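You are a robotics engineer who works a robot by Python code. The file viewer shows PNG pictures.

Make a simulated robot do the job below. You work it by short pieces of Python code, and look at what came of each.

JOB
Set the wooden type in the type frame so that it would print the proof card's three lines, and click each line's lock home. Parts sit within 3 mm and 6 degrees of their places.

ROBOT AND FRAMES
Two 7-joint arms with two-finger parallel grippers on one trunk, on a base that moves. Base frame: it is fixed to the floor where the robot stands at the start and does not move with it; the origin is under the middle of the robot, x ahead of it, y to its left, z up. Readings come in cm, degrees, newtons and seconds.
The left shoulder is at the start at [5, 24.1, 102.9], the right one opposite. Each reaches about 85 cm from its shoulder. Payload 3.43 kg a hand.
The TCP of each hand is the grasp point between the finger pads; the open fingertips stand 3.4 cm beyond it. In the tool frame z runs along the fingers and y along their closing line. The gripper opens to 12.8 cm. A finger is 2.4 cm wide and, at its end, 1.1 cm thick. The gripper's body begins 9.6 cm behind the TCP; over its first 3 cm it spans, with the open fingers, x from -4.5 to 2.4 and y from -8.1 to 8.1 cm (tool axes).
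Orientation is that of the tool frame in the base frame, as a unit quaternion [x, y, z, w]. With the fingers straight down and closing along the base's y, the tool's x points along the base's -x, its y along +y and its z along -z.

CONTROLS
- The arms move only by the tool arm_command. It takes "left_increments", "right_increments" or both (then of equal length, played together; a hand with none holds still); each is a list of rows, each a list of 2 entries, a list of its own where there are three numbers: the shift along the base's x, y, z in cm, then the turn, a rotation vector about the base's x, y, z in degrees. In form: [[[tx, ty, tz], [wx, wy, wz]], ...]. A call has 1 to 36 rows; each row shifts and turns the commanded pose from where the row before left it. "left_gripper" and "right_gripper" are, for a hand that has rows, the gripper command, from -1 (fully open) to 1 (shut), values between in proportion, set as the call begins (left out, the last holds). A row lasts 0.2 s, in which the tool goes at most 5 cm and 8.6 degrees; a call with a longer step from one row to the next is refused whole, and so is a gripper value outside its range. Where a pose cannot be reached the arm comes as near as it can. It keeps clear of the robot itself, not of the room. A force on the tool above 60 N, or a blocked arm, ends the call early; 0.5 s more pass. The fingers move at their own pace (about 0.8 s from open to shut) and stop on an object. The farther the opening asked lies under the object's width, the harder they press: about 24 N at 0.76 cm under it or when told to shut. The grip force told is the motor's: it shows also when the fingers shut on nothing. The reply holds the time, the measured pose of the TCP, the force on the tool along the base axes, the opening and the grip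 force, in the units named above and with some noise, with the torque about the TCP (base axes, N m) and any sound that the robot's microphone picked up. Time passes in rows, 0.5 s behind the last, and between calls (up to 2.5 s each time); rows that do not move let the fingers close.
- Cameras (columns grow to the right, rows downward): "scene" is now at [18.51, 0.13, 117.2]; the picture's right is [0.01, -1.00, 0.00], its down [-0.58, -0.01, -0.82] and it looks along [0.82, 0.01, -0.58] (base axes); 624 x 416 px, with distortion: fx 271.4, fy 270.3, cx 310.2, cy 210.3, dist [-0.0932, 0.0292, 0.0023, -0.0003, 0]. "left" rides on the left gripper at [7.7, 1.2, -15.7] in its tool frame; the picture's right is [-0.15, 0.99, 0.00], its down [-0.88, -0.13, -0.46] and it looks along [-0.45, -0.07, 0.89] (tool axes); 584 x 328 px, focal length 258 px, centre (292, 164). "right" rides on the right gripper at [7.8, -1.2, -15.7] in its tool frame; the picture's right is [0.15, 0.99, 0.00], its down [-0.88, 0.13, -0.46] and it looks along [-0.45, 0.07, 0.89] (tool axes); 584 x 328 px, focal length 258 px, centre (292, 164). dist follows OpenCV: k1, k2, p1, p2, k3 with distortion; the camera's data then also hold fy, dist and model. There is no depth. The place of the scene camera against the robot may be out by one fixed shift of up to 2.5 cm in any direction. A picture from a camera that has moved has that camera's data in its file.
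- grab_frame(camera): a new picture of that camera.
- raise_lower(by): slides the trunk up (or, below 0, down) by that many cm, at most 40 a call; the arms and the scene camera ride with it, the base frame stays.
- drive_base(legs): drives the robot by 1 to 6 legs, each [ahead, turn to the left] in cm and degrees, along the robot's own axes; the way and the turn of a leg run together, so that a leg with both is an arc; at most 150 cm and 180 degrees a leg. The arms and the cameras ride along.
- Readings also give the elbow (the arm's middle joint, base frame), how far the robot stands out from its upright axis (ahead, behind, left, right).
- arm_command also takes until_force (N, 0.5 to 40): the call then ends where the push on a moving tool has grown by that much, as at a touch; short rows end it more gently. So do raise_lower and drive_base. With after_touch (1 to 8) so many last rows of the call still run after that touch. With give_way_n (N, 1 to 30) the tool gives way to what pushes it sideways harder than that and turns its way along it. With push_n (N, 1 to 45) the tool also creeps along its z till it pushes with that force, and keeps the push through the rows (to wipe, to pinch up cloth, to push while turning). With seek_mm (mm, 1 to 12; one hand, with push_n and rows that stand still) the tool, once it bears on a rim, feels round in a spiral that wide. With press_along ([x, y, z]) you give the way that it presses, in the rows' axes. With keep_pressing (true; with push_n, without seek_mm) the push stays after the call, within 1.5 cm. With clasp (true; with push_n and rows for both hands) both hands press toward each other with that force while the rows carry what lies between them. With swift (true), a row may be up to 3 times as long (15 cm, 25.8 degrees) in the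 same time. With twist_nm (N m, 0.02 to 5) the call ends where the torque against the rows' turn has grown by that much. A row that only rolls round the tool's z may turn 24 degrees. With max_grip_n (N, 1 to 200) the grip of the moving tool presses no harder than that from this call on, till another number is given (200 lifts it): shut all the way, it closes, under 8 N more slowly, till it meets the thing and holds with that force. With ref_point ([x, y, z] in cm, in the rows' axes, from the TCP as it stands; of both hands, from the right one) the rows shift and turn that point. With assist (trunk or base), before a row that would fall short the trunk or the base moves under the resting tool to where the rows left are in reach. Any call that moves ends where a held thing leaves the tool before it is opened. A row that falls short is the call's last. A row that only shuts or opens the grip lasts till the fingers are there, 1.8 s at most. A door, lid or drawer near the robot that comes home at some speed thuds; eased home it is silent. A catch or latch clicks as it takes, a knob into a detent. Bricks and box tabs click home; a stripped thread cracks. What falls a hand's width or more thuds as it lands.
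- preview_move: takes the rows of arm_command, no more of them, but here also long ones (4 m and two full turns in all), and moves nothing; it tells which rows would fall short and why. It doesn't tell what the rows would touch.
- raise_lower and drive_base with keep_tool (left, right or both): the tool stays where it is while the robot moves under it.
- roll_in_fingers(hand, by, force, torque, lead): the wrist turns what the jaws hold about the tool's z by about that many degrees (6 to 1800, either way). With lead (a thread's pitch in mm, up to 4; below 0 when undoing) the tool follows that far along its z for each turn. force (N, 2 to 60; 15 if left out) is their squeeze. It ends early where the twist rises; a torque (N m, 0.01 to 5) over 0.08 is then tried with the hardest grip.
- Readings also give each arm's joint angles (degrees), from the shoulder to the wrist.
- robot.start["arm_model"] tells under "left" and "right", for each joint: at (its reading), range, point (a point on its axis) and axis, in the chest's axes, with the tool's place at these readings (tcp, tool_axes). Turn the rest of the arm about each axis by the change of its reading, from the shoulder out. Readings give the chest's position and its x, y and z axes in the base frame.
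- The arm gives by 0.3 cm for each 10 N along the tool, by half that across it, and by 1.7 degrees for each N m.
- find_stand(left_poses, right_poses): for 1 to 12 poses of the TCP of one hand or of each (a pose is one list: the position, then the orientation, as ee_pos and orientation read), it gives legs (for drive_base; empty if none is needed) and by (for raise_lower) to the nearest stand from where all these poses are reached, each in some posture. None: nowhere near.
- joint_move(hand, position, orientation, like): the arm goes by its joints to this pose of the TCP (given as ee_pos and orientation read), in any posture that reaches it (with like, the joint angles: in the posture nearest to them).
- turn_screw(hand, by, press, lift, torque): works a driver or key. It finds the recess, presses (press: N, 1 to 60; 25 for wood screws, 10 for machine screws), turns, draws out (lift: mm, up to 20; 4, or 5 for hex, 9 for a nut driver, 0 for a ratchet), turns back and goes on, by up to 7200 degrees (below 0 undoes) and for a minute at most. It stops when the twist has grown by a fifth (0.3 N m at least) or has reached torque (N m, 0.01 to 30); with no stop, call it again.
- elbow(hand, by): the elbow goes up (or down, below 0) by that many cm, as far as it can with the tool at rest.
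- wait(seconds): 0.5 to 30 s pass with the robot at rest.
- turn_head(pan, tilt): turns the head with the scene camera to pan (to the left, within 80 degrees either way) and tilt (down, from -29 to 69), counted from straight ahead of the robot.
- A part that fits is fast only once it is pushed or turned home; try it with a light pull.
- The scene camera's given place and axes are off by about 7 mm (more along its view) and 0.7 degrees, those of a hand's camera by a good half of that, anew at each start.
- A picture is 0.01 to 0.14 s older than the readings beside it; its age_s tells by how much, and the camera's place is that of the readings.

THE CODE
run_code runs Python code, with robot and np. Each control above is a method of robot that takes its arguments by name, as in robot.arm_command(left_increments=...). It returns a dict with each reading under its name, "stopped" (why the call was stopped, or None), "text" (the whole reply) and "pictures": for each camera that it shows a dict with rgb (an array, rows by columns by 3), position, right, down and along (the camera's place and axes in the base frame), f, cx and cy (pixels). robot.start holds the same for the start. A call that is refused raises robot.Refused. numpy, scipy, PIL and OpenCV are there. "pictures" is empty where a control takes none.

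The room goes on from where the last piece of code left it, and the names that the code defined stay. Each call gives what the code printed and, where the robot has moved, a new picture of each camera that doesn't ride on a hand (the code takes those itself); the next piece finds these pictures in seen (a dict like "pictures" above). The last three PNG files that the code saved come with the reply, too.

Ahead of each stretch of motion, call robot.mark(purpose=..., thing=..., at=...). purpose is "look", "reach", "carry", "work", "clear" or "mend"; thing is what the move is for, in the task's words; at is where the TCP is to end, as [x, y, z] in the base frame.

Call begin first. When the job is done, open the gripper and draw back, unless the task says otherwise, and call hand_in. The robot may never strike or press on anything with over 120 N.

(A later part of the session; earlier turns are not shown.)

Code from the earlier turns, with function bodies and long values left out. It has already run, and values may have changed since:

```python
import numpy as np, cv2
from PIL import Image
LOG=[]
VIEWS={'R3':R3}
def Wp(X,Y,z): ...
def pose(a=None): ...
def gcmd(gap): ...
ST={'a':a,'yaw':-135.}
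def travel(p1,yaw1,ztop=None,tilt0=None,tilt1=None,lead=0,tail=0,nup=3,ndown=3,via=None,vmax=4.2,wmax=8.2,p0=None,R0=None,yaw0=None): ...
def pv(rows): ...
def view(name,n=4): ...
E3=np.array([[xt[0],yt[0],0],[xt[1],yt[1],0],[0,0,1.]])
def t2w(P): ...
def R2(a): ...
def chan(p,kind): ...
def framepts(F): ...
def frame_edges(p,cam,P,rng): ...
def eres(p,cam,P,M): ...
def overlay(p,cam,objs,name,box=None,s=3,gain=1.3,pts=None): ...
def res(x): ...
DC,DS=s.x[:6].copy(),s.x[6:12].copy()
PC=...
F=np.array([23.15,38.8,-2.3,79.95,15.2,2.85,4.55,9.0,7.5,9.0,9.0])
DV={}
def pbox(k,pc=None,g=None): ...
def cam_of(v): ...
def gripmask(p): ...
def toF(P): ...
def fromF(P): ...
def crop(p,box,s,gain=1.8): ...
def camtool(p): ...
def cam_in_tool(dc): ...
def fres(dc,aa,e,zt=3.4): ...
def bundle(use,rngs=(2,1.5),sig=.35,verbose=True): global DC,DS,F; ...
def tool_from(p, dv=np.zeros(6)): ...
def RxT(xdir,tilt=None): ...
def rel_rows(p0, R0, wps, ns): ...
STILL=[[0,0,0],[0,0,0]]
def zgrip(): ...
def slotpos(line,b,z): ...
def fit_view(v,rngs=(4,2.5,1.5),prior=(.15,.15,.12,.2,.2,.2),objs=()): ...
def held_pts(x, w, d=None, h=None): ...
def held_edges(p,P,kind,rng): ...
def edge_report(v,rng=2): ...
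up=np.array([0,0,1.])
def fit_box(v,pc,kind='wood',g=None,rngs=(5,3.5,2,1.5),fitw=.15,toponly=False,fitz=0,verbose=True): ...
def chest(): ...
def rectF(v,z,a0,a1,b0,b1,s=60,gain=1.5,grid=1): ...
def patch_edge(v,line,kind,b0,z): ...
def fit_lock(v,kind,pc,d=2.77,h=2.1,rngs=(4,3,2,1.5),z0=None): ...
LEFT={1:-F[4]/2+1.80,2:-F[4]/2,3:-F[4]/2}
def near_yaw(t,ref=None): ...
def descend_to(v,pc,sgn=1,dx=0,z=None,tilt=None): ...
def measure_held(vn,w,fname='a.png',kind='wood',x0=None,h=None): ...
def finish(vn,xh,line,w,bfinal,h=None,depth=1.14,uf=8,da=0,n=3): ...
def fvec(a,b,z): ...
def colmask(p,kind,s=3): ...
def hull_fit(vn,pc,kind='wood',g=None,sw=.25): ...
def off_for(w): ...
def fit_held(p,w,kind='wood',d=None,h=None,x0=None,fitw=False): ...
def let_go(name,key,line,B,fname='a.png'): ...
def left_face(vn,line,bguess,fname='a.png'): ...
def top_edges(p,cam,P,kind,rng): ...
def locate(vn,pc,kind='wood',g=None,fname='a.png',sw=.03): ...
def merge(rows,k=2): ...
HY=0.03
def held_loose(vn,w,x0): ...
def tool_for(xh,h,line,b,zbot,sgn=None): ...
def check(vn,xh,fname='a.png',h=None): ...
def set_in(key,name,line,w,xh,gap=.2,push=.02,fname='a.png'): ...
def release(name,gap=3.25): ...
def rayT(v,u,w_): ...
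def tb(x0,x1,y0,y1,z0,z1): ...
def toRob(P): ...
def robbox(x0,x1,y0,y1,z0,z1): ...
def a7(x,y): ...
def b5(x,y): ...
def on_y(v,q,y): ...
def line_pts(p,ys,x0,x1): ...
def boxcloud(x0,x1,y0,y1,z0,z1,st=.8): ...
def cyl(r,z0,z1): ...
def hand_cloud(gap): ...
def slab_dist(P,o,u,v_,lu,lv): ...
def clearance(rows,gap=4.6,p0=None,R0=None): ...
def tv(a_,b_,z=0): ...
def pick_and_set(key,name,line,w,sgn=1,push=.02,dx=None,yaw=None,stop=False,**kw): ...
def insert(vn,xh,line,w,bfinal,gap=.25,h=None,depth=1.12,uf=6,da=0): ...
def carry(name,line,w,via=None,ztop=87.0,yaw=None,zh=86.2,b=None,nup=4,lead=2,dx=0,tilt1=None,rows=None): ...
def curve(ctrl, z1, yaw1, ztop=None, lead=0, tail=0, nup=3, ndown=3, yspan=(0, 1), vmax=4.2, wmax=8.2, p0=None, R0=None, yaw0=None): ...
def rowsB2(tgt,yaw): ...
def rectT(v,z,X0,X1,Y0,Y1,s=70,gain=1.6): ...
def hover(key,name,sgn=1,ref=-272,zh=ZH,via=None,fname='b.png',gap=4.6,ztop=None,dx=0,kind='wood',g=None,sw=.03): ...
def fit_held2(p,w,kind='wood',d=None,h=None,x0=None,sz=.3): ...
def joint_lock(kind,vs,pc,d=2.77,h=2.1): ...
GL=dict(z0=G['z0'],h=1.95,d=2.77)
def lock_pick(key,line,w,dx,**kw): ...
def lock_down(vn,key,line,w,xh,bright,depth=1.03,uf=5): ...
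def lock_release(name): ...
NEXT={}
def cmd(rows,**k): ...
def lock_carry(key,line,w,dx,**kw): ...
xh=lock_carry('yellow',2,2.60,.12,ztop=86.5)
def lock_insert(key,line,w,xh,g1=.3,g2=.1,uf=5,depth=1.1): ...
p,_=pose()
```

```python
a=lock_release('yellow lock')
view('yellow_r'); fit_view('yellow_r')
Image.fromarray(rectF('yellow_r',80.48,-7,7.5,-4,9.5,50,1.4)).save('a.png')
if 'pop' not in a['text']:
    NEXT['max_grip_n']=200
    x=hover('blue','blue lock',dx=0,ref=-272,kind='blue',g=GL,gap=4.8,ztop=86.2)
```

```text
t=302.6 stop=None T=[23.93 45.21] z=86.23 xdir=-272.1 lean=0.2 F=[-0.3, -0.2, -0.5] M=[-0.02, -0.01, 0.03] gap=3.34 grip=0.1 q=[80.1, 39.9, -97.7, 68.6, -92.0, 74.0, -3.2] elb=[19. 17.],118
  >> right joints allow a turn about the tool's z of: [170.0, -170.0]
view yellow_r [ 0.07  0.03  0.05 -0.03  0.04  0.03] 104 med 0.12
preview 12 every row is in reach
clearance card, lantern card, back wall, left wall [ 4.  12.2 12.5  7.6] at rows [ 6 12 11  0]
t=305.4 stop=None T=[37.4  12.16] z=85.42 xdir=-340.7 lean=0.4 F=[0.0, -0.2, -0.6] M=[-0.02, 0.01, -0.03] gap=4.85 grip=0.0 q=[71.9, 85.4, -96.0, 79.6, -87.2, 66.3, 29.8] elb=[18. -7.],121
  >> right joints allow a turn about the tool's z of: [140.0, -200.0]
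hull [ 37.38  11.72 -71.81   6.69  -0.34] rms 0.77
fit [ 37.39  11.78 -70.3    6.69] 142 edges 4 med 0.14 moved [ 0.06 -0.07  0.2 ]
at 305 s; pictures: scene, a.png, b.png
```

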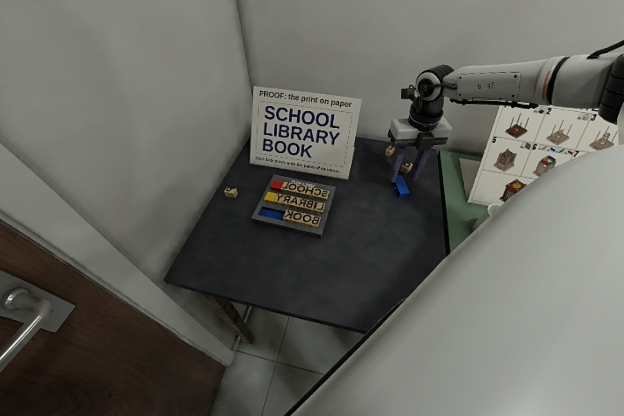

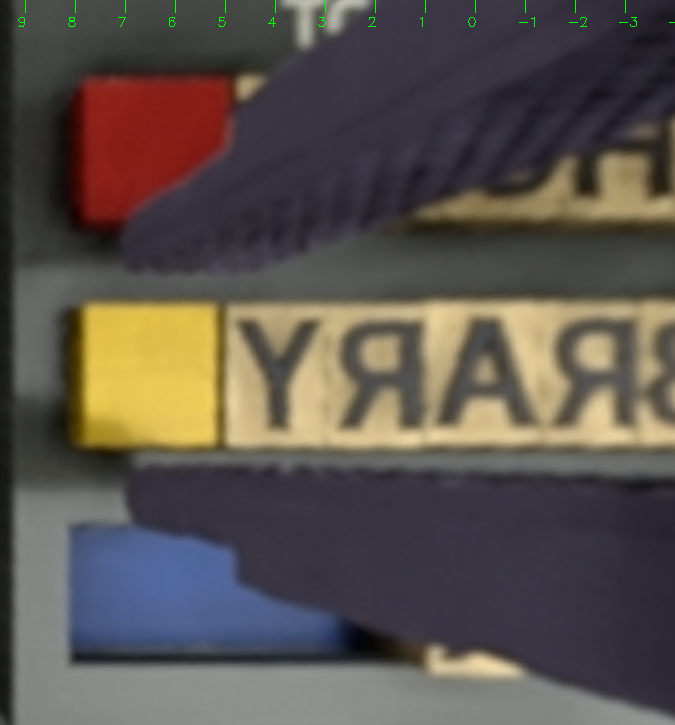

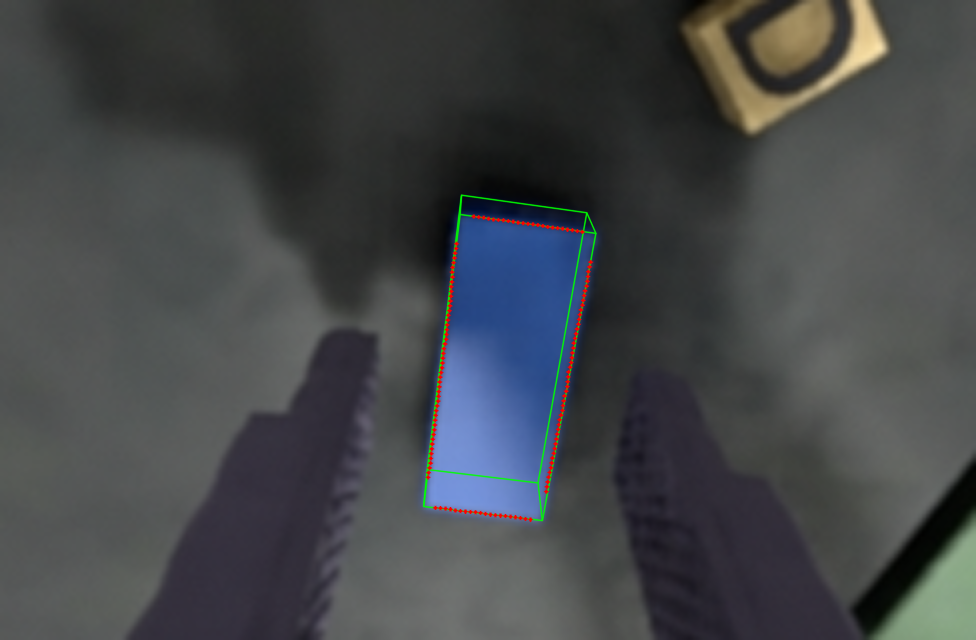

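```python
PC['blue']=x
descend_to('blue_h',PC['blue'],sgn=1,dx=0,z=82.55)
v=view('blue_g',6); pt,Rt=tool_from(v,np.zeros(6)); ST['zg']=pt[2]; print(pt.round(2))
if 82.38<ST['zg']<82.72:
    xh=lock_carry('blue',3,6.72,0,ztop=87); xw=fit_held(VIEWS['blue_p'],6.72,'blue',x0=xh[:5],h=GL['h'],fitw=True)
    overlay(VIEWS['blue_p'],cam_in_tool(DC),[held_pts(xw[0][:5],xw[0][5],None,GL['h'])],'b.png',(220,60,380,220),6,1.6,pts=xw[1][:,3:5])
```

```text
correction [-0.2  -0.29 -2.84] [0.5 0.  0.5]
t=306.5 stop=None T=[36.94 11.73] z=82.65 xdir=-340.3 lean=0.2 F=[0.0, -0.5, -0.1] M=[0.02, -0.02, -0.01] gap=4.85 grip=0.1 q=[68.5, 84.1, -97.6, 78.1, -85.7, 61.2, 28.5] elb=[18. -7.],121
  >> right joints allow a turn about the tool's z of: [140.0, -200.0]
[37.17 11.78 82.72]
preview 15 every row is in reach
clearance card, lantern card, back wall, left wall [ 6.9 12.3 12.9  8.9] at rows [ 6  0  0 13]
t=310.6 stop=None T=[19.65 43.57] z=86.14 xdir=-272.4 lean=0.4 F=[-0.2, 0.1, -0.1] M=[-0.01, 0.03, 0.02] gap=2.69 grip=23.9 q=[79.6, 43.9, -97.8, 81.9, -95.5, 73.8, 7.0] elb=[20. 14.],118
  >> right joints allow a turn about the tool's z of: [160.0, -170.0]
view blue_p [-0.06  0.02 -0.03 -0.03 -0.06  0.09] 69 med 0.16
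held [0.14 0.03 3.02 0.16 0.53 6.72] 155 0.28
bottom a -4.35 b 1.57 8.31 z-top 1.61 yaw -0.3
held [0.1  0.02 3.05 0.25 0.88 6.79] 176 0.23
at 311 s; pictures: scene, c.png, b.png
```

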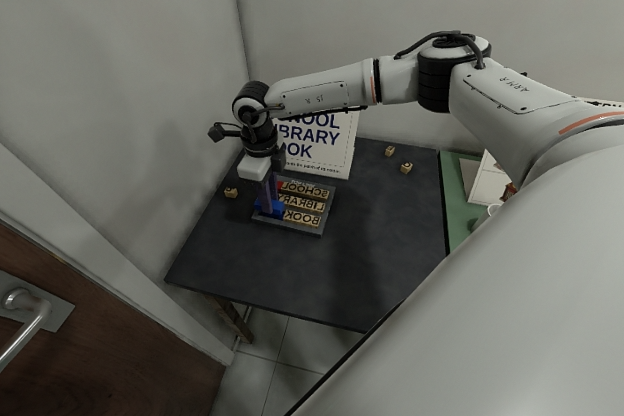

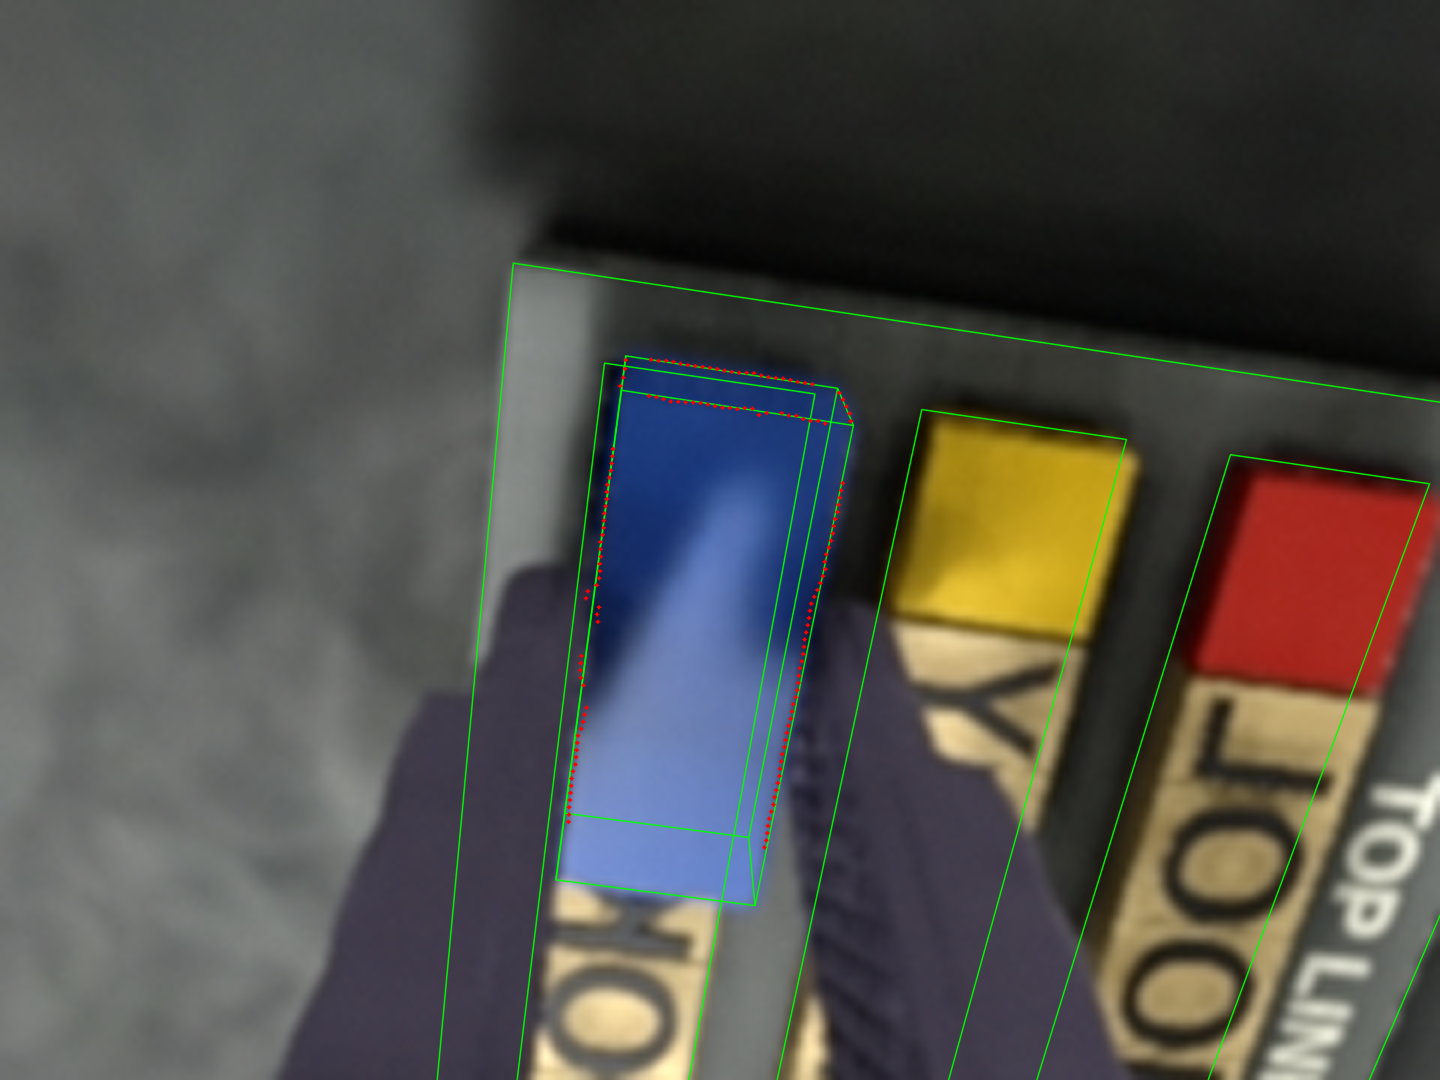

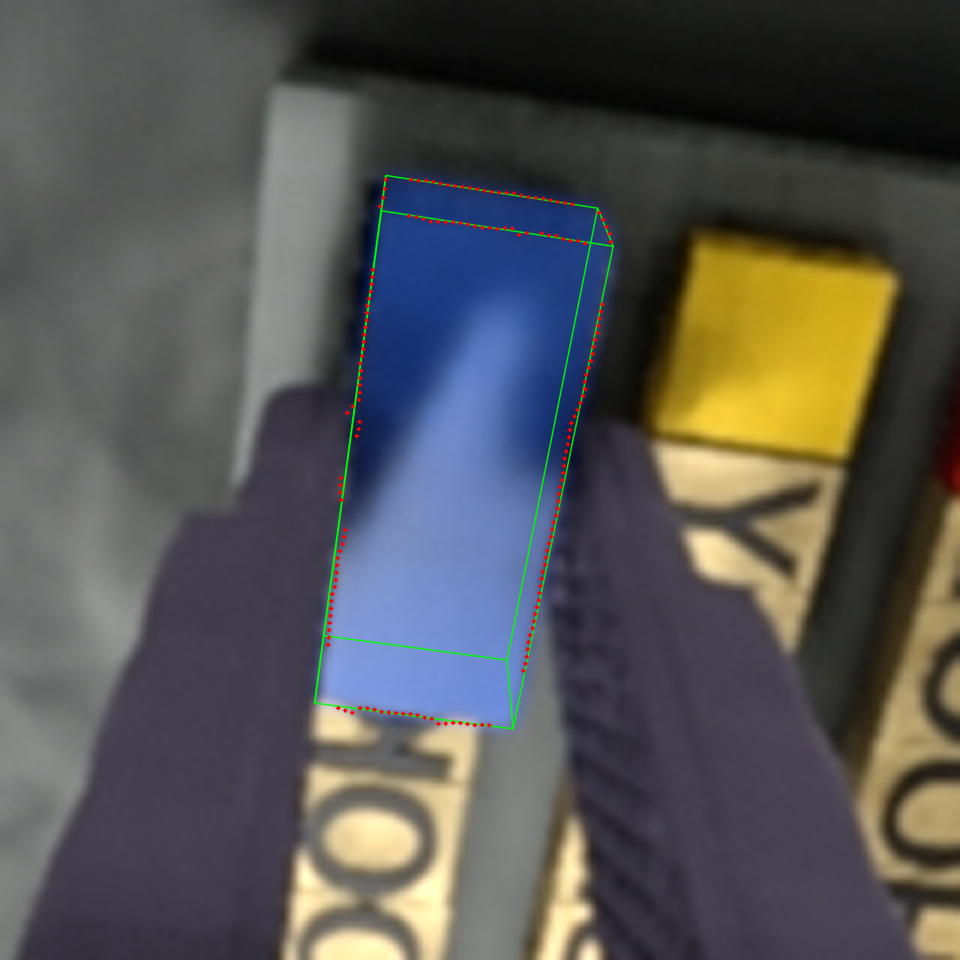

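```python
xh[4]=.15
B=lock_insert('blue',3,6.72,xh,g1=.33,g2=.09)
```

```text
t=313.5 stop=None T=[19.46 43.08] z=83.50 xdir=-271.9 lean=0.1 F=[0.2, 1.4, 2.0] M=[0.03, 0.0, 0.01] gap=2.74 grip=8.2 q=[76.9, 43.4, -98.6, 80.9, -97.0, 71.3, 6.6] elb=[19. 15.],117
  >> right joints allow a turn about the tool's z of: [160.0, -170.0]
view blue_d [ 0.01 -0.03 -0.1   0.05  0.08 -0.06] 67 med 0.13
bottom a -4.5 b 0.95 7.67 z-top -1.03 yaw 0.4
force a,b,z [-0.3  1.4  2. ]
at 314 s; pictures: scene, a.png
```

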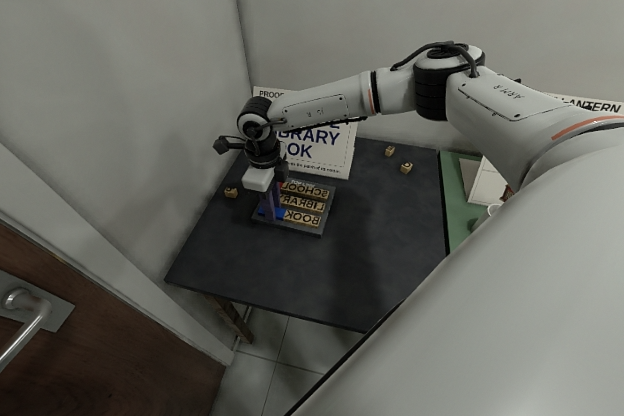

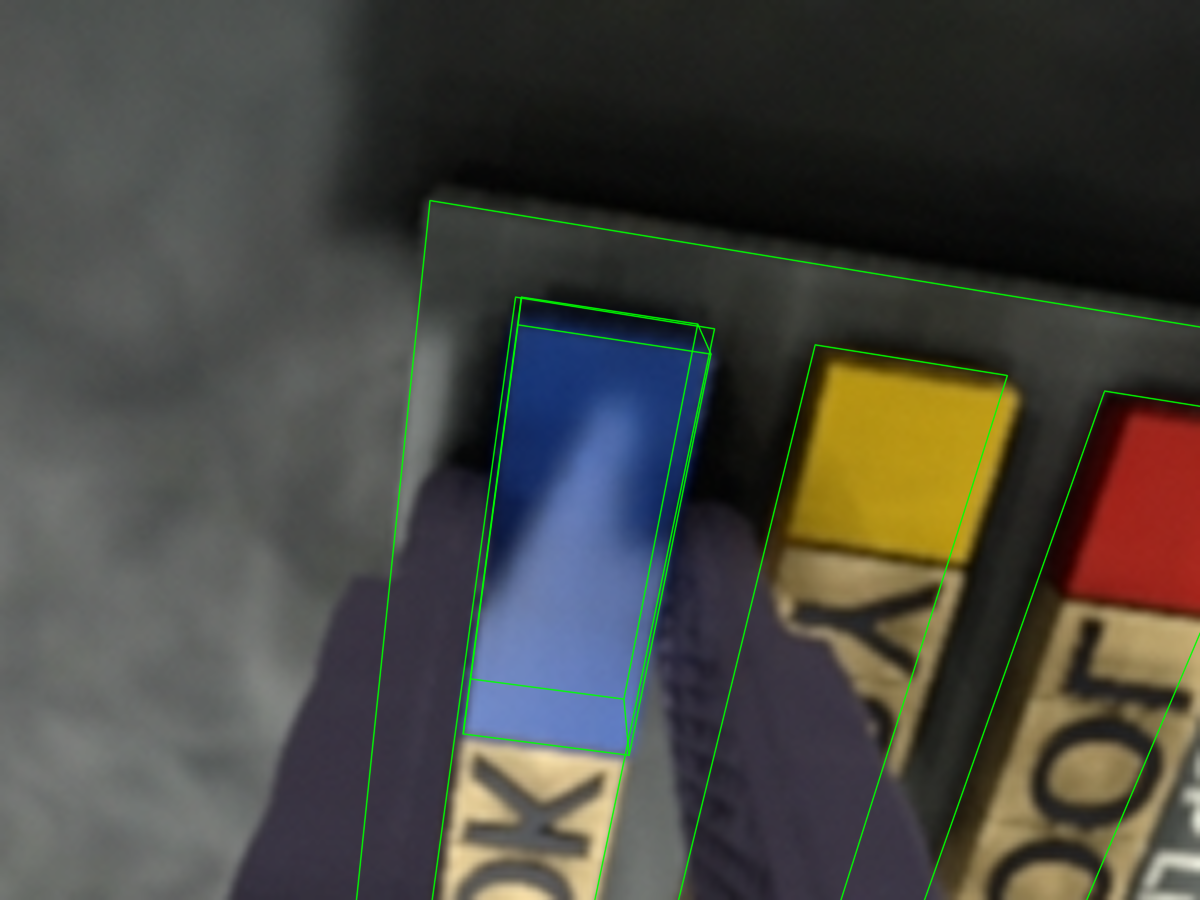

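```python
p,_=pose(); robot.mark(purpose='work',thing='blue lock: press home',at=p.round(1).tolist())
a=cmd([[fvec(0,.03,-.06),[0,0,-.1]]]*2+[STILL],until_force=4)
```

```text
t=314.3 stop=None T=[19.29 43.16] z=83.49 xdir=-271.9 lean=0.2 F=[-0.7, 1.3, 2.4] M=[0.04, 0.01, -0.03] gap=2.74 grip=8.4 q=[76.8, 43.3, -98.6, 80.8, -97.0, 71.2, 6.6] elb=[20. 15.],117
  >> right joints allow a turn about the tool's z of: [160.0, -180.0]
  >> heard: snap
at 314 s; pictures: scene
```

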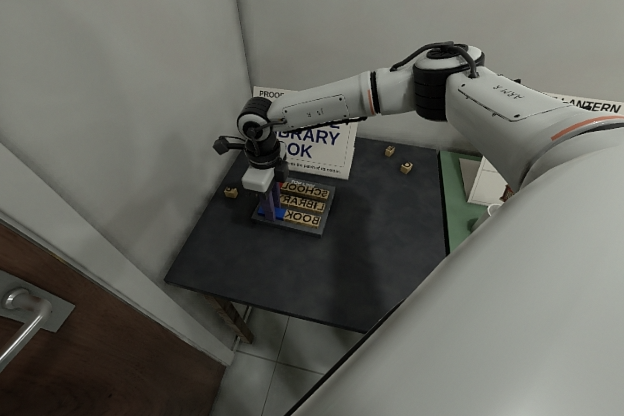

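```python
p,_=pose(); robot.mark(purpose='work',thing='blue lock: try it with a light pull',at=(p+[0,0,.1]).round(1).tolist())
a=cmd([STILL]*3+[[[0,0,.08],[0,0,0]]]*4+[STILL]*3,max_grip_n=1)
```

```text
t=316.4 stop=None T=[19.34 43.11] z=83.51 xdir=-272.3 lean=0.1 F=[-0.5, 0.7, -2.8] M=[-0.04, -0.02, 0.0] gap=2.77 grip=2.7 q=[76.9, 43.3, -98.5, 80.9, -97.0, 71.4, 7.1] elb=[20. 14.],117
  >> left_mean force: [0.07, -0.01, -0.09]
  >> right_mean force: [0.03, 0.48, -2.7]
  >> right joints allow a turn about the tool's z of: [160.0, -180.0]
at 316 s; pictures: scene
```

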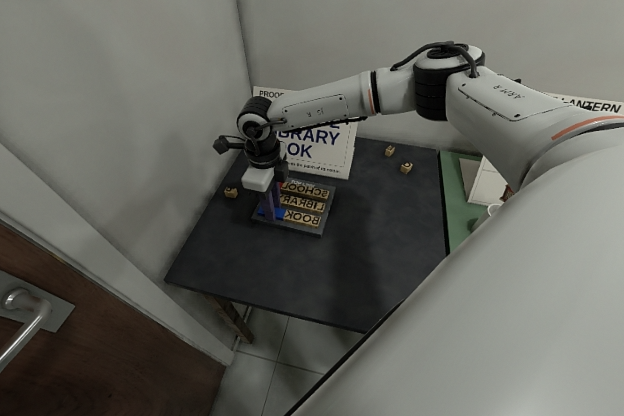

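```python
a=lock_release('blue lock')
tgt=Wp(16.5,39,96.5); rows=travel(tgt,F[2]-270,vmax=3.0)
if 'pop' not in a['text'] and pv(rows) and clearance(rows,12.8)>1:
    robot.mark(purpose='clear',thing='type frame',at=np.round(tgt,1).tolist())
    a=cmd(rows,right_gripper=-1,max_grip_n=200)
    v=view('end',8); fit_view('end')
    Image.fromarray(np.asarray(v['rgb']).astype(np.uint8)).resize((1168,656),Image.BICUBIC).save('c.png')
    im=rectF('end',80.5,-8,9.5,-9.5,9.5,50,1.3); Image.fromarray(im).save('a.png'); Image.fromarray(rectF('end',80.5,-8,9.5,-9.5,9.5,50,1.3,grid=0)[:,::-1]).save('b.png')
```

```text
t=318.0 stop=None T=[19.37 43.06] z=86.35 xdir=-272.3 lean=0.2 F=[0.7, -0.4, 0.1] M=[0.01, 0.02, -0.02] gap=3.43 grip=0.0 q=[79.4, 44.8, -97.4, 83.3, -95.8, 74.3, 7.4] elb=[20. 14.],118
  >> right joints allow a turn about the tool's z of: [160.0, -180.0]
  >> heard: pop
at 318 s; pictures: scene
```

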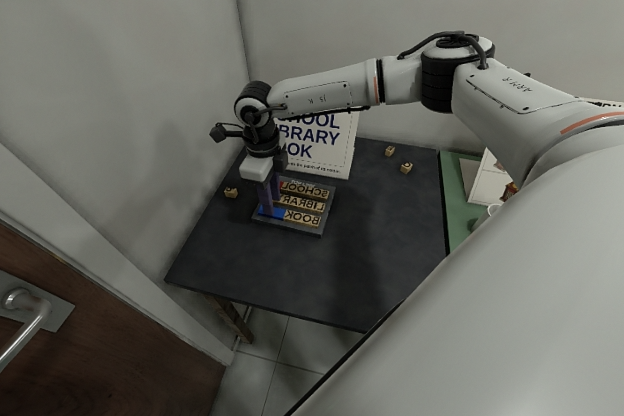

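```python
print(a['text'].split('\n')[-1])
view('blue_r',6); fit_view('blue_r')
Image.fromarray(rectF('blue_r',80.48,-7,7.5,-4,9.5,60,1.4)).save('a.png')
GS=dict(z0=78.58,h=1.95,d=2.77); c=slotpos(3,4.4,0)
xb=locate('blue_r',np.array([c[0],c[1],F[2],6.72]),'blue',GS,'b.png'); print(toF(np.r_[xb[:2],0]))
```

```text
heard: pop
view blue_r [ 0.05 -0.02 -0.05 -0.02  0.05  0.04] 67 med 0.12
hull [19.41 43.51 -3.86  6.65 -0.51] rms 0.86
fit [19.33 43.55 -2.27  6.68] 146 edges 5 med 0.2 moved [-0.03  0.05  0.08]
[-4.54326121  4.44745776  0.        ]
at 318 s; pictures: a.png, b.png
```

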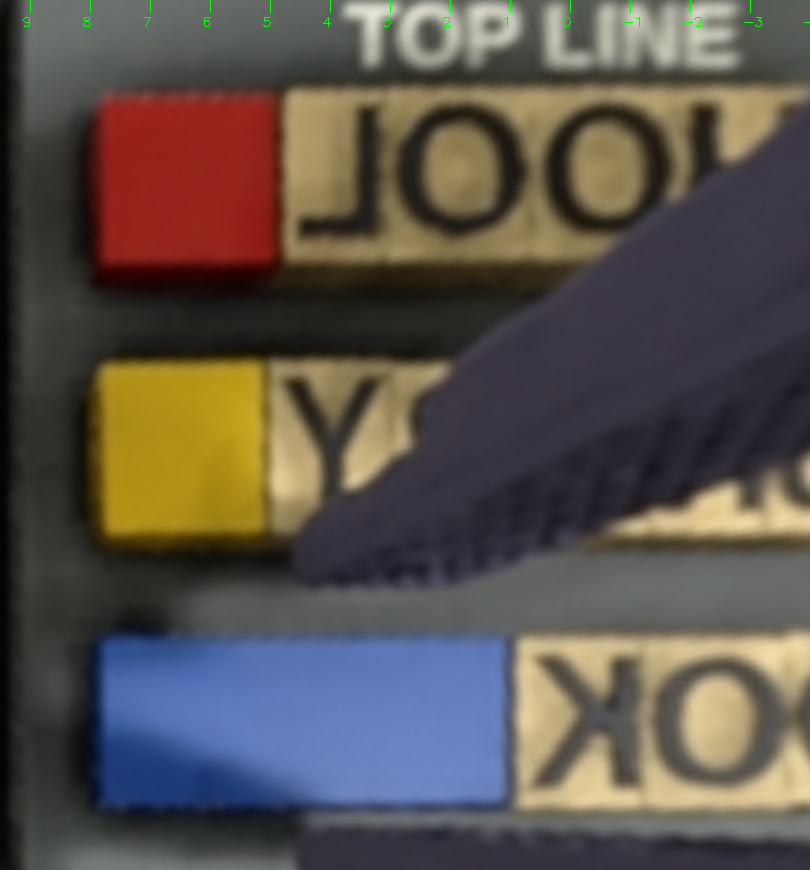

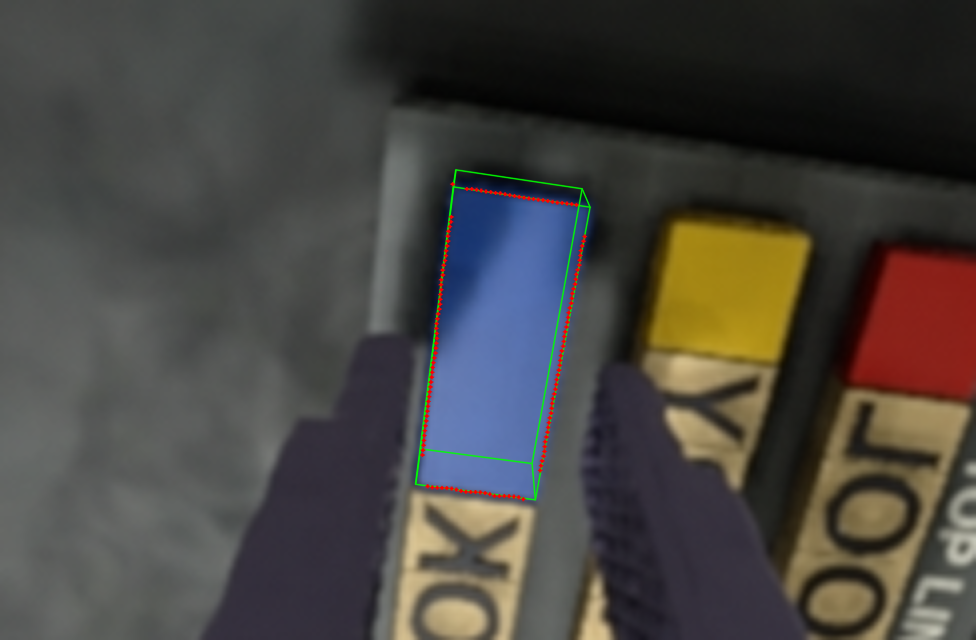

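```python
pt,Rt=tool_from(VIEWS['blue_r'],DV['blue_r']); Rg=RxT(F[2]+90); pg=slotpos(3,4.3,83.35)+Rg[:,1]*(-HY)
print((pg-pt).round(2))
robot.mark(purpose='mend',thing='blue lock: lift clear and press home again',at=t2w(pg).round(1).tolist())
H=pt[2]-pg[2]
a=cmd(rel_rows(pt,Rt,[(pg+[0,0,H*.6],Rg),(pg+[0,0,H*.25],Rg),(pg,Rg)],[2,2,2]),until_force=4)
view('blue_g2',6); fit_view('blue_g2'); pt,Rt=tool_from(VIEWS['blue_g2'],DV['blue_g2']); print(toF(pt).round(2))
overlay(VIEWS['blue_g2'],cam_of('blue_g2'),[framepts(F)],'a.png',(180,30,420,210),5,1.5);
```

```text
[-0.06  0.08 -2.9 ]
t=319.6 stop=None T=[19.36 43.24] z=83.22 xdir=-272.3 lean=0.2 F=[0.5, 0.2, 0.3] M=[0.04, -0.02, -0.02] gap=3.46 grip=0.0 q=[76.4, 42.9, -98.0, 80.2, -97.0, 71.4, 6.7] elb=[20. 15.],117
  >> right joints allow a turn about the tool's z of: [160.0, -180.0]
view blue_g2 [-0.01  0.04 -0.01  0.02  0.   -0.01] 60 med 0.13
[-4.53  4.38 83.3 ]
at 320 s; pictures: scene, a.png
```

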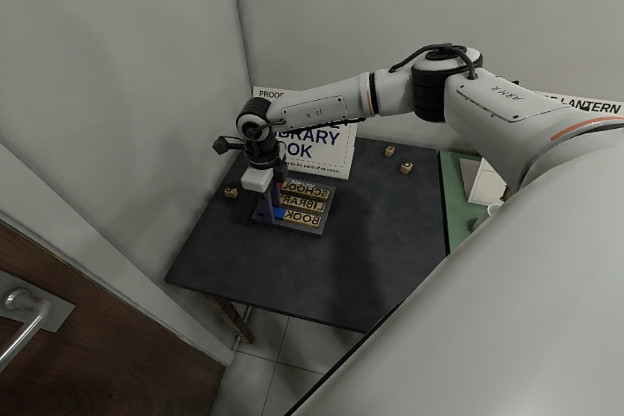

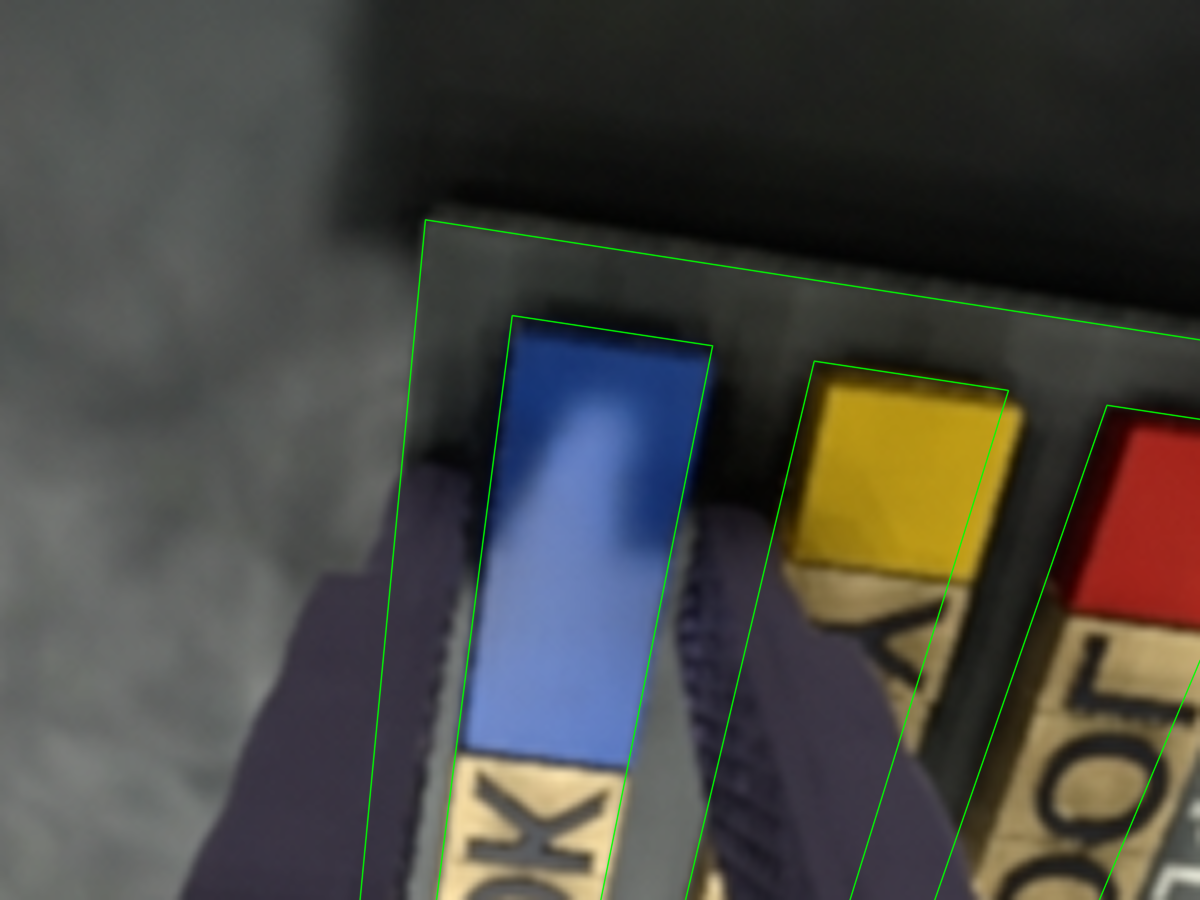

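```python
a=cmd([STILL],right_gripper=gcmd(2.0),max_grip_n=8)
if 2.6<a['right_finger_gap']<2.9:
    a=cmd([[[0,0,.1],[0,0,0]]]*3+[[[0,0,.37],[0,0,0]]]*3,until_force=2.5)
    xh=measure_held('blue_p2',6.72,kind='blue',x0=[.05,HY,2.78,.1,0],fname='a.png',h=GL['h'])
```

```text
t=320.5 stop=None T=[19.38 43.23] z=83.22 xdir=-272.3 lean=0.1 F=[1.9, 0.0, 0.3] M=[0.01, 0.02, 0.01] gap=2.75 grip=6.9 q=[76.4, 43.0, -98.1, 80.3, -97.2, 71.3, 6.8] elb=[20. 15.],117
  >> left_mean force: [-0.18, -0.22, 0.17]
  >> right_mean force: [0.38, -0.2, 0.39]
  >> right joints allow a turn about the tool's z of: [160.0, -180.0]
t=321.6 stop=stopped in row 3 (right hand): the force on the tool changed by as much as was asked; the commanded pose now lies on the row's line, as far along as the tool got T=[19.38 43.24] z=83.22 xdir=-272.3 lean=0.1 F=[1.0, 1.0, -0.4] M=[0.0, -0.02, -0.03] gap=2.77 grip=6.6 q=[76.4, 43.0, -98.1, 80.2, -97.1, 71.4, 6.7] elb=[20. 15.],117
  >> right joints allow a turn about the tool's z of: [160.0, -180.0]
  >> stopped in row 3 (right hand): the force on the tool changed by as much as was asked; the commanded pose now lies on the row's line, as far along as the tool got
view blue_p2 [-0.04  0.06 -0.05  0.03  0.   -0.02] 69 med 0.16
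held [ 0.04  0.02  2.84 -0.04 -0.02  6.72] 125 0.35
bottom a -4.53 b 1.06 7.78 z-top -1.02 yaw 0.1
at 322 s; pictures: scene, a.png
```

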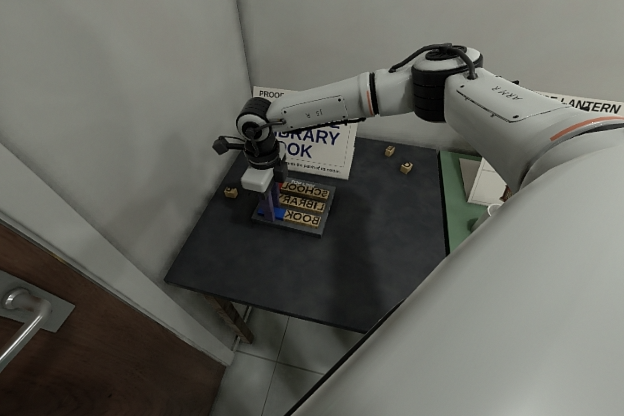

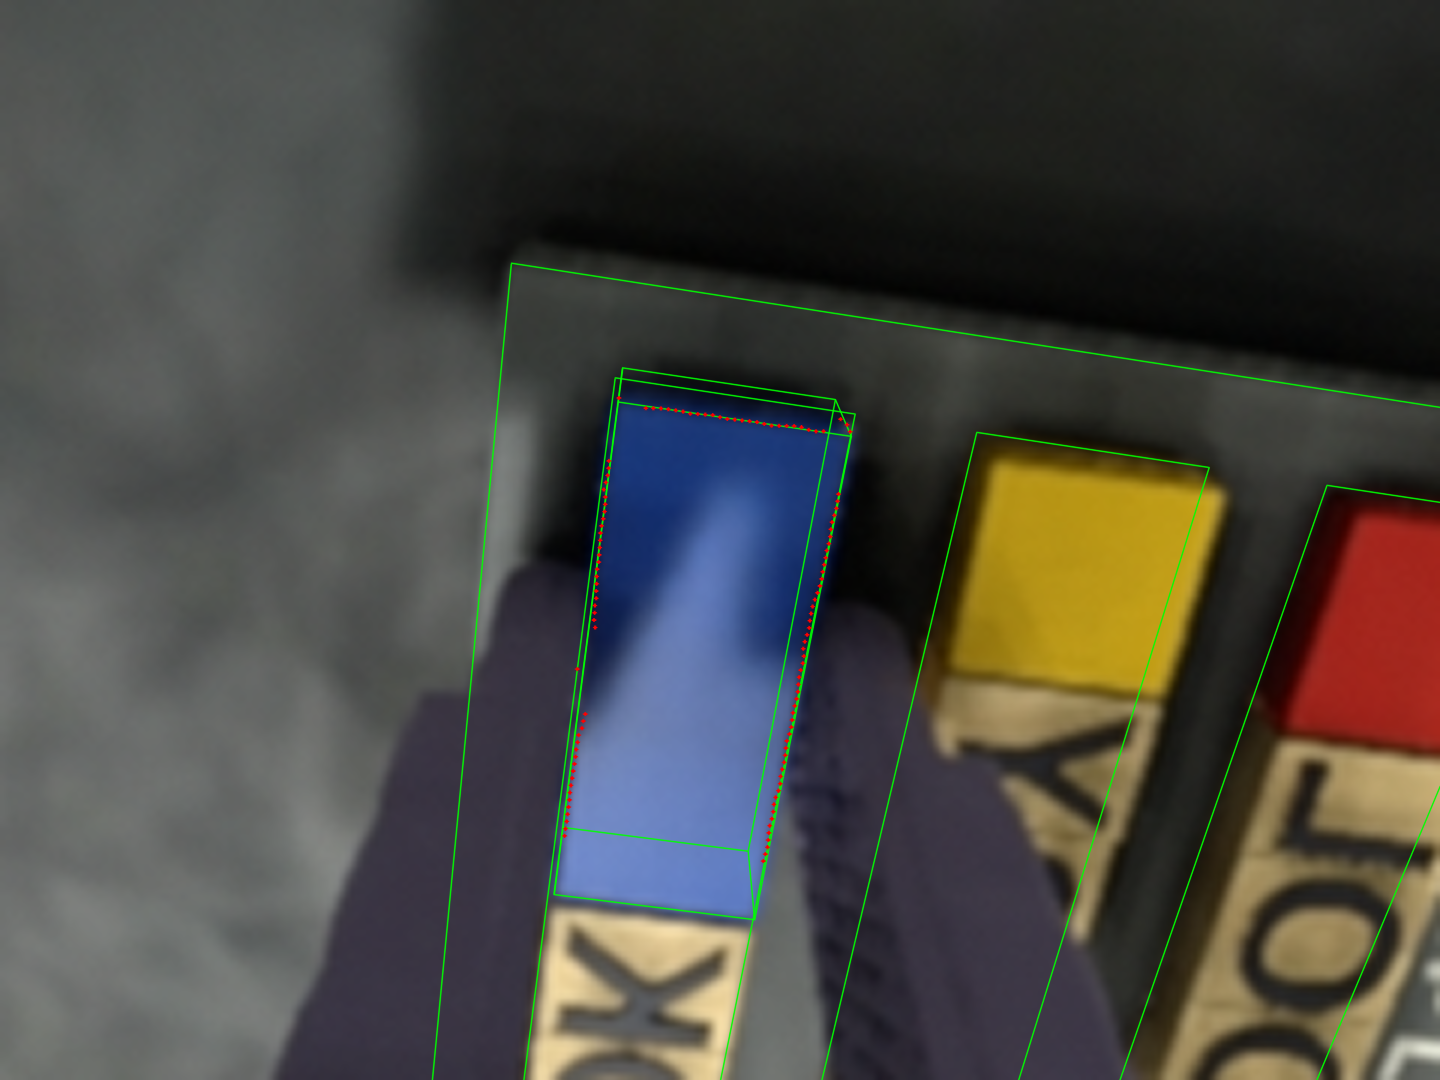

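```python
a=cmd([[[0,0,.06],[0,0,0]]]*2+[STILL]*5)
view('blue_t',6); fit_view('blue_t'); 
for k in('blue_g2','blue_p2','blue_t'): print(k,toF(tool_from(VIEWS[k],DV[k])[0]).round(2))
```

```text
t=323.1 stop=None T=[19.32 43.14] z=83.53 xdir=-272.3 lean=0.2 F=[-0.2, -0.4, -0.5] M=[0.03, -0.01, 0.0] gap=2.77 grip=6.9 q=[76.5, 43.2, -98.0, 80.4, -97.0, 71.5, 6.7] elb=[20. 15.],117
  >> left_mean force: [0.19, -0.12, -0.07]
  >> right_mean force: [-0.06, 0.41, -0.75]
  >> right joints allow a turn about the tool's z of: [160.0, -180.0]
  >> heard: pop
view blue_t [ 0.    0.03 -0.11  0.02  0.08 -0.08] 69 med 0.15
blue_g2 [-4.53  4.38 83.3 ]
blue_p2 [-4.54  4.38 83.35]
blue_t [-4.52  4.33 83.49]
at 323 s; pictures: scene
```

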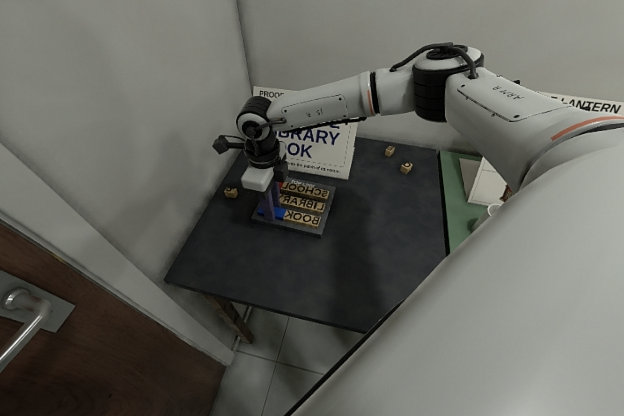

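```python
print([(a_['time_s'],a_.get('heard')) for a_ in LOG if 'heard' in a_['text']], list(LOG[-1].keys()))
a=cmd([[[0,0,.35],[0,0,0]],[[0,0,.5],[0,0,0]],[[0,0,.3],[0,0,0]]])
xh=measure_held('blue_p3',6.72,kind='blue',x0=[.04,HY,2.84,.1,0],fname='a.png',h=GL['h'])
```

```text
[(268.7, 'snap'), (269.5, 'pop'), (277.4, 'snap'), (279.2, 'pop'), (283.0, 'snap'), (298.2, 'snap'), (314.3, 'snap'), (318.0, 'pop'), (323.1, 'pop')] ['stopped', 'text', 'time_s', 'left_ee_pos', 'left_orientation', 'left_force', 'left_mean force', 'left_torque', 'left_finger_gap', 'left_grasp_force', 'left_joint angles', 'left_elbow', 'right_ee_pos', 'right_orientation', 'right_force', 'right_mean force', 'right_torque', 'right_finger_gap', 'right_grasp_force', 'right_joint angles', 'right_elbow', "right joints allow a turn about the tool's z of", 'trunk travel left (down, up)', 'robot x, y, heading', 'stands out', 'chest position', 'chest axes', 'head pan, tilt', 'heard', 'pictures']
t=324.0 stop=None T=[19.37 43.26] z=84.64 xdir=-272.3 lean=0.2 F=[0.4, -0.3, -0.4] M=[0.02, 0.03, 0.01] gap=2.77 grip=6.7 q=[77.6, 43.7, -97.5, 81.6, -96.6, 72.8, 7.0] elb=[20. 15.],118
  >> right joints allow a turn about the tool's z of: [160.0, -180.0]
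view blue_p3 [-0.01 -0.07 -0.05  0.07  0.01 -0.03] 65 med 0.17
held [ 0.02  0.02  2.89 -0.04 -0.28  6.72] 153 0.29
bottom a -4.52 b 0.98 7.71 z-top 0.27 yaw 0.1
at 324 s; pictures: scene, a.png
```

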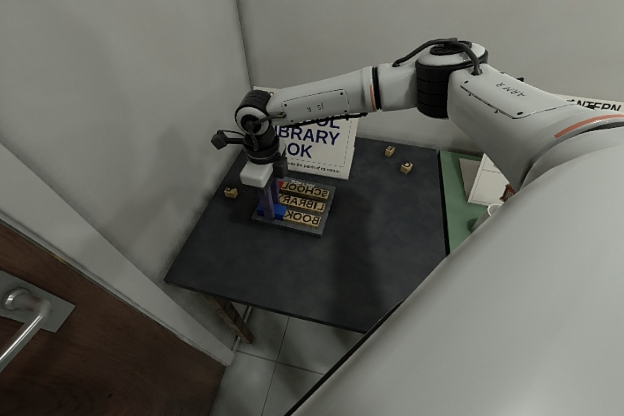

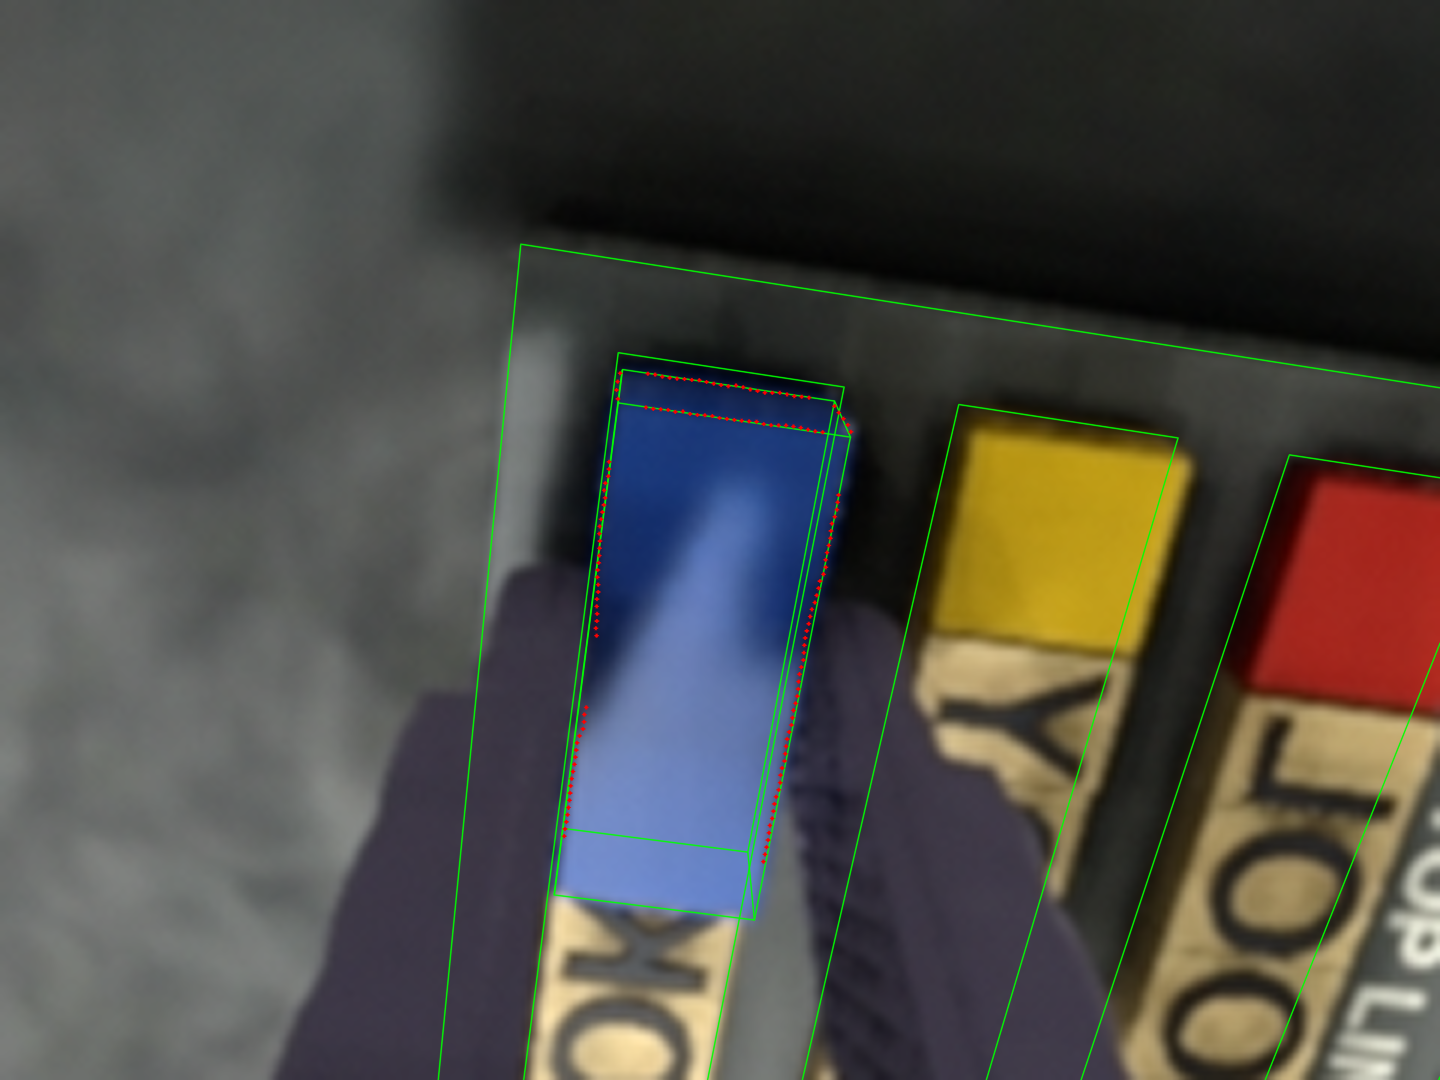

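```python
rows=[[fvec(0.01,.015,-.2),[0,0,0]],[fvec(0.01,.015,-.25),[0,0,0]]]+[[[0,0,-.24],[0,0,0]]]*3+[[[0,0,-.1],[0,0,0]]]*3+[STILL]
a=cmd(rows,until_force=5)
B=check('blue_d',xh,None,h=GL['h']); print('force a,b,z',(R2(F[2]).T@E3.T@np.array(a['right_force'])).round(1))
```

```text
t=326.1 stop=None T=[19.36 43.23] z=83.37 xdir=-272.3 lean=0.0 F=[3.3, 0.2, 1.4] M=[0.05, -0.06, 0.0] gap=2.77 grip=6.6 q=[76.2, 43.1, -97.9, 80.5, -97.4, 71.4, 7.0] elb=[19. 15.],117
  >> right joints allow a turn about the tool's z of: [160.0, -180.0]
  >> heard: snap
view blue_d [-0.01  0.02 -0.11 -0.01  0.09 -0.08] 69 med 0.14
bottom a -4.54 b 1.01 7.73 z-top -1.07 yaw 0.1
force a,b,z [3.  1.4 1.4]
at 326 s; pictures: scene
```

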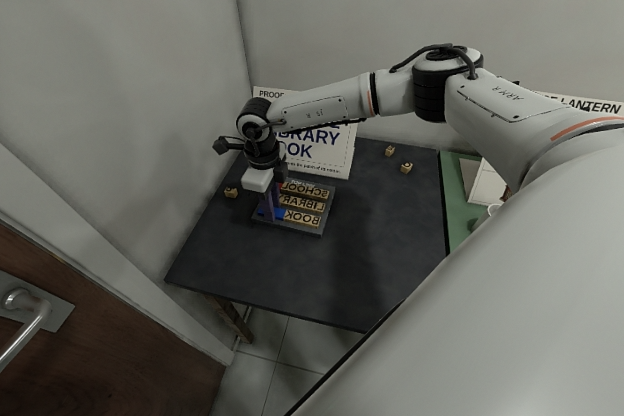

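```python
def meanF(t=.8):
    a=robot.wait(seconds=t); ST['a']=a; LOG.append(a)
    f=a.get('right_mean force',a['right_force']); f=R2(F[2]).T@E3.T@np.array(f); print(a['time_s'],'mean force a,b,z',f.round(2),'M',a['right_torque'],'heard',a.get('heard'),'gap',a['right_finger_gap'],a['right_grasp_force']); return f
f=meanF()
```

```text
326.9 mean force a,b,z [2.76 1.41 1.91] M [0.01, -0.04, -0.03] heard None gap 2.77 7.1
at 327 s; pictures: scene
```

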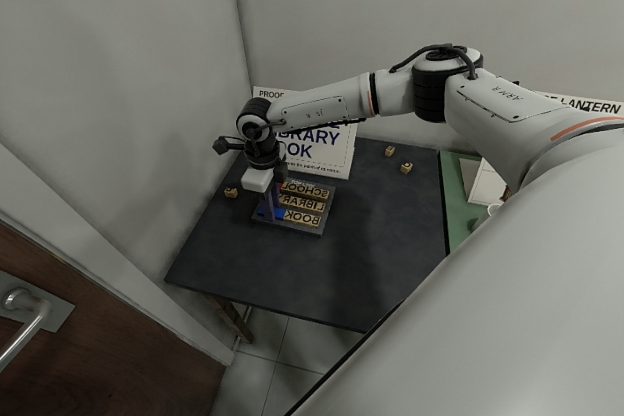

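```python
p,_=pose(); robot.mark(purpose='work',thing='blue lock: try it with a light pull',at=p.round(1).tolist())
a=cmd([[fvec(.025,.01,.08),[0,0,0]]]*2+[STILL]*4)
print((R2(F[2]).T@E3.T@np.array(a['right_mean force'])).round(2))
```

```text
t=328.1 stop=None T=[19.36 43.23] z=83.37 xdir=-272.4 lean=0.2 F=[0.2, -0.3, -3.0] M=[0.01, -0.07, -0.03] gap=2.77 grip=6.6 q=[76.2, 43.0, -97.8, 80.4, -97.3, 71.4, 6.9] elb=[19. 15.],117
  >> left_mean force: [-0.12, -0.06, 0.19]
  >> right_mean force: [0.44, 0.41, -2.03]
  >> right joints allow a turn about the tool's z of: [160.0, -180.0]
[ 0.25  0.55 -2.03]
at 328 s; pictures: scene
```

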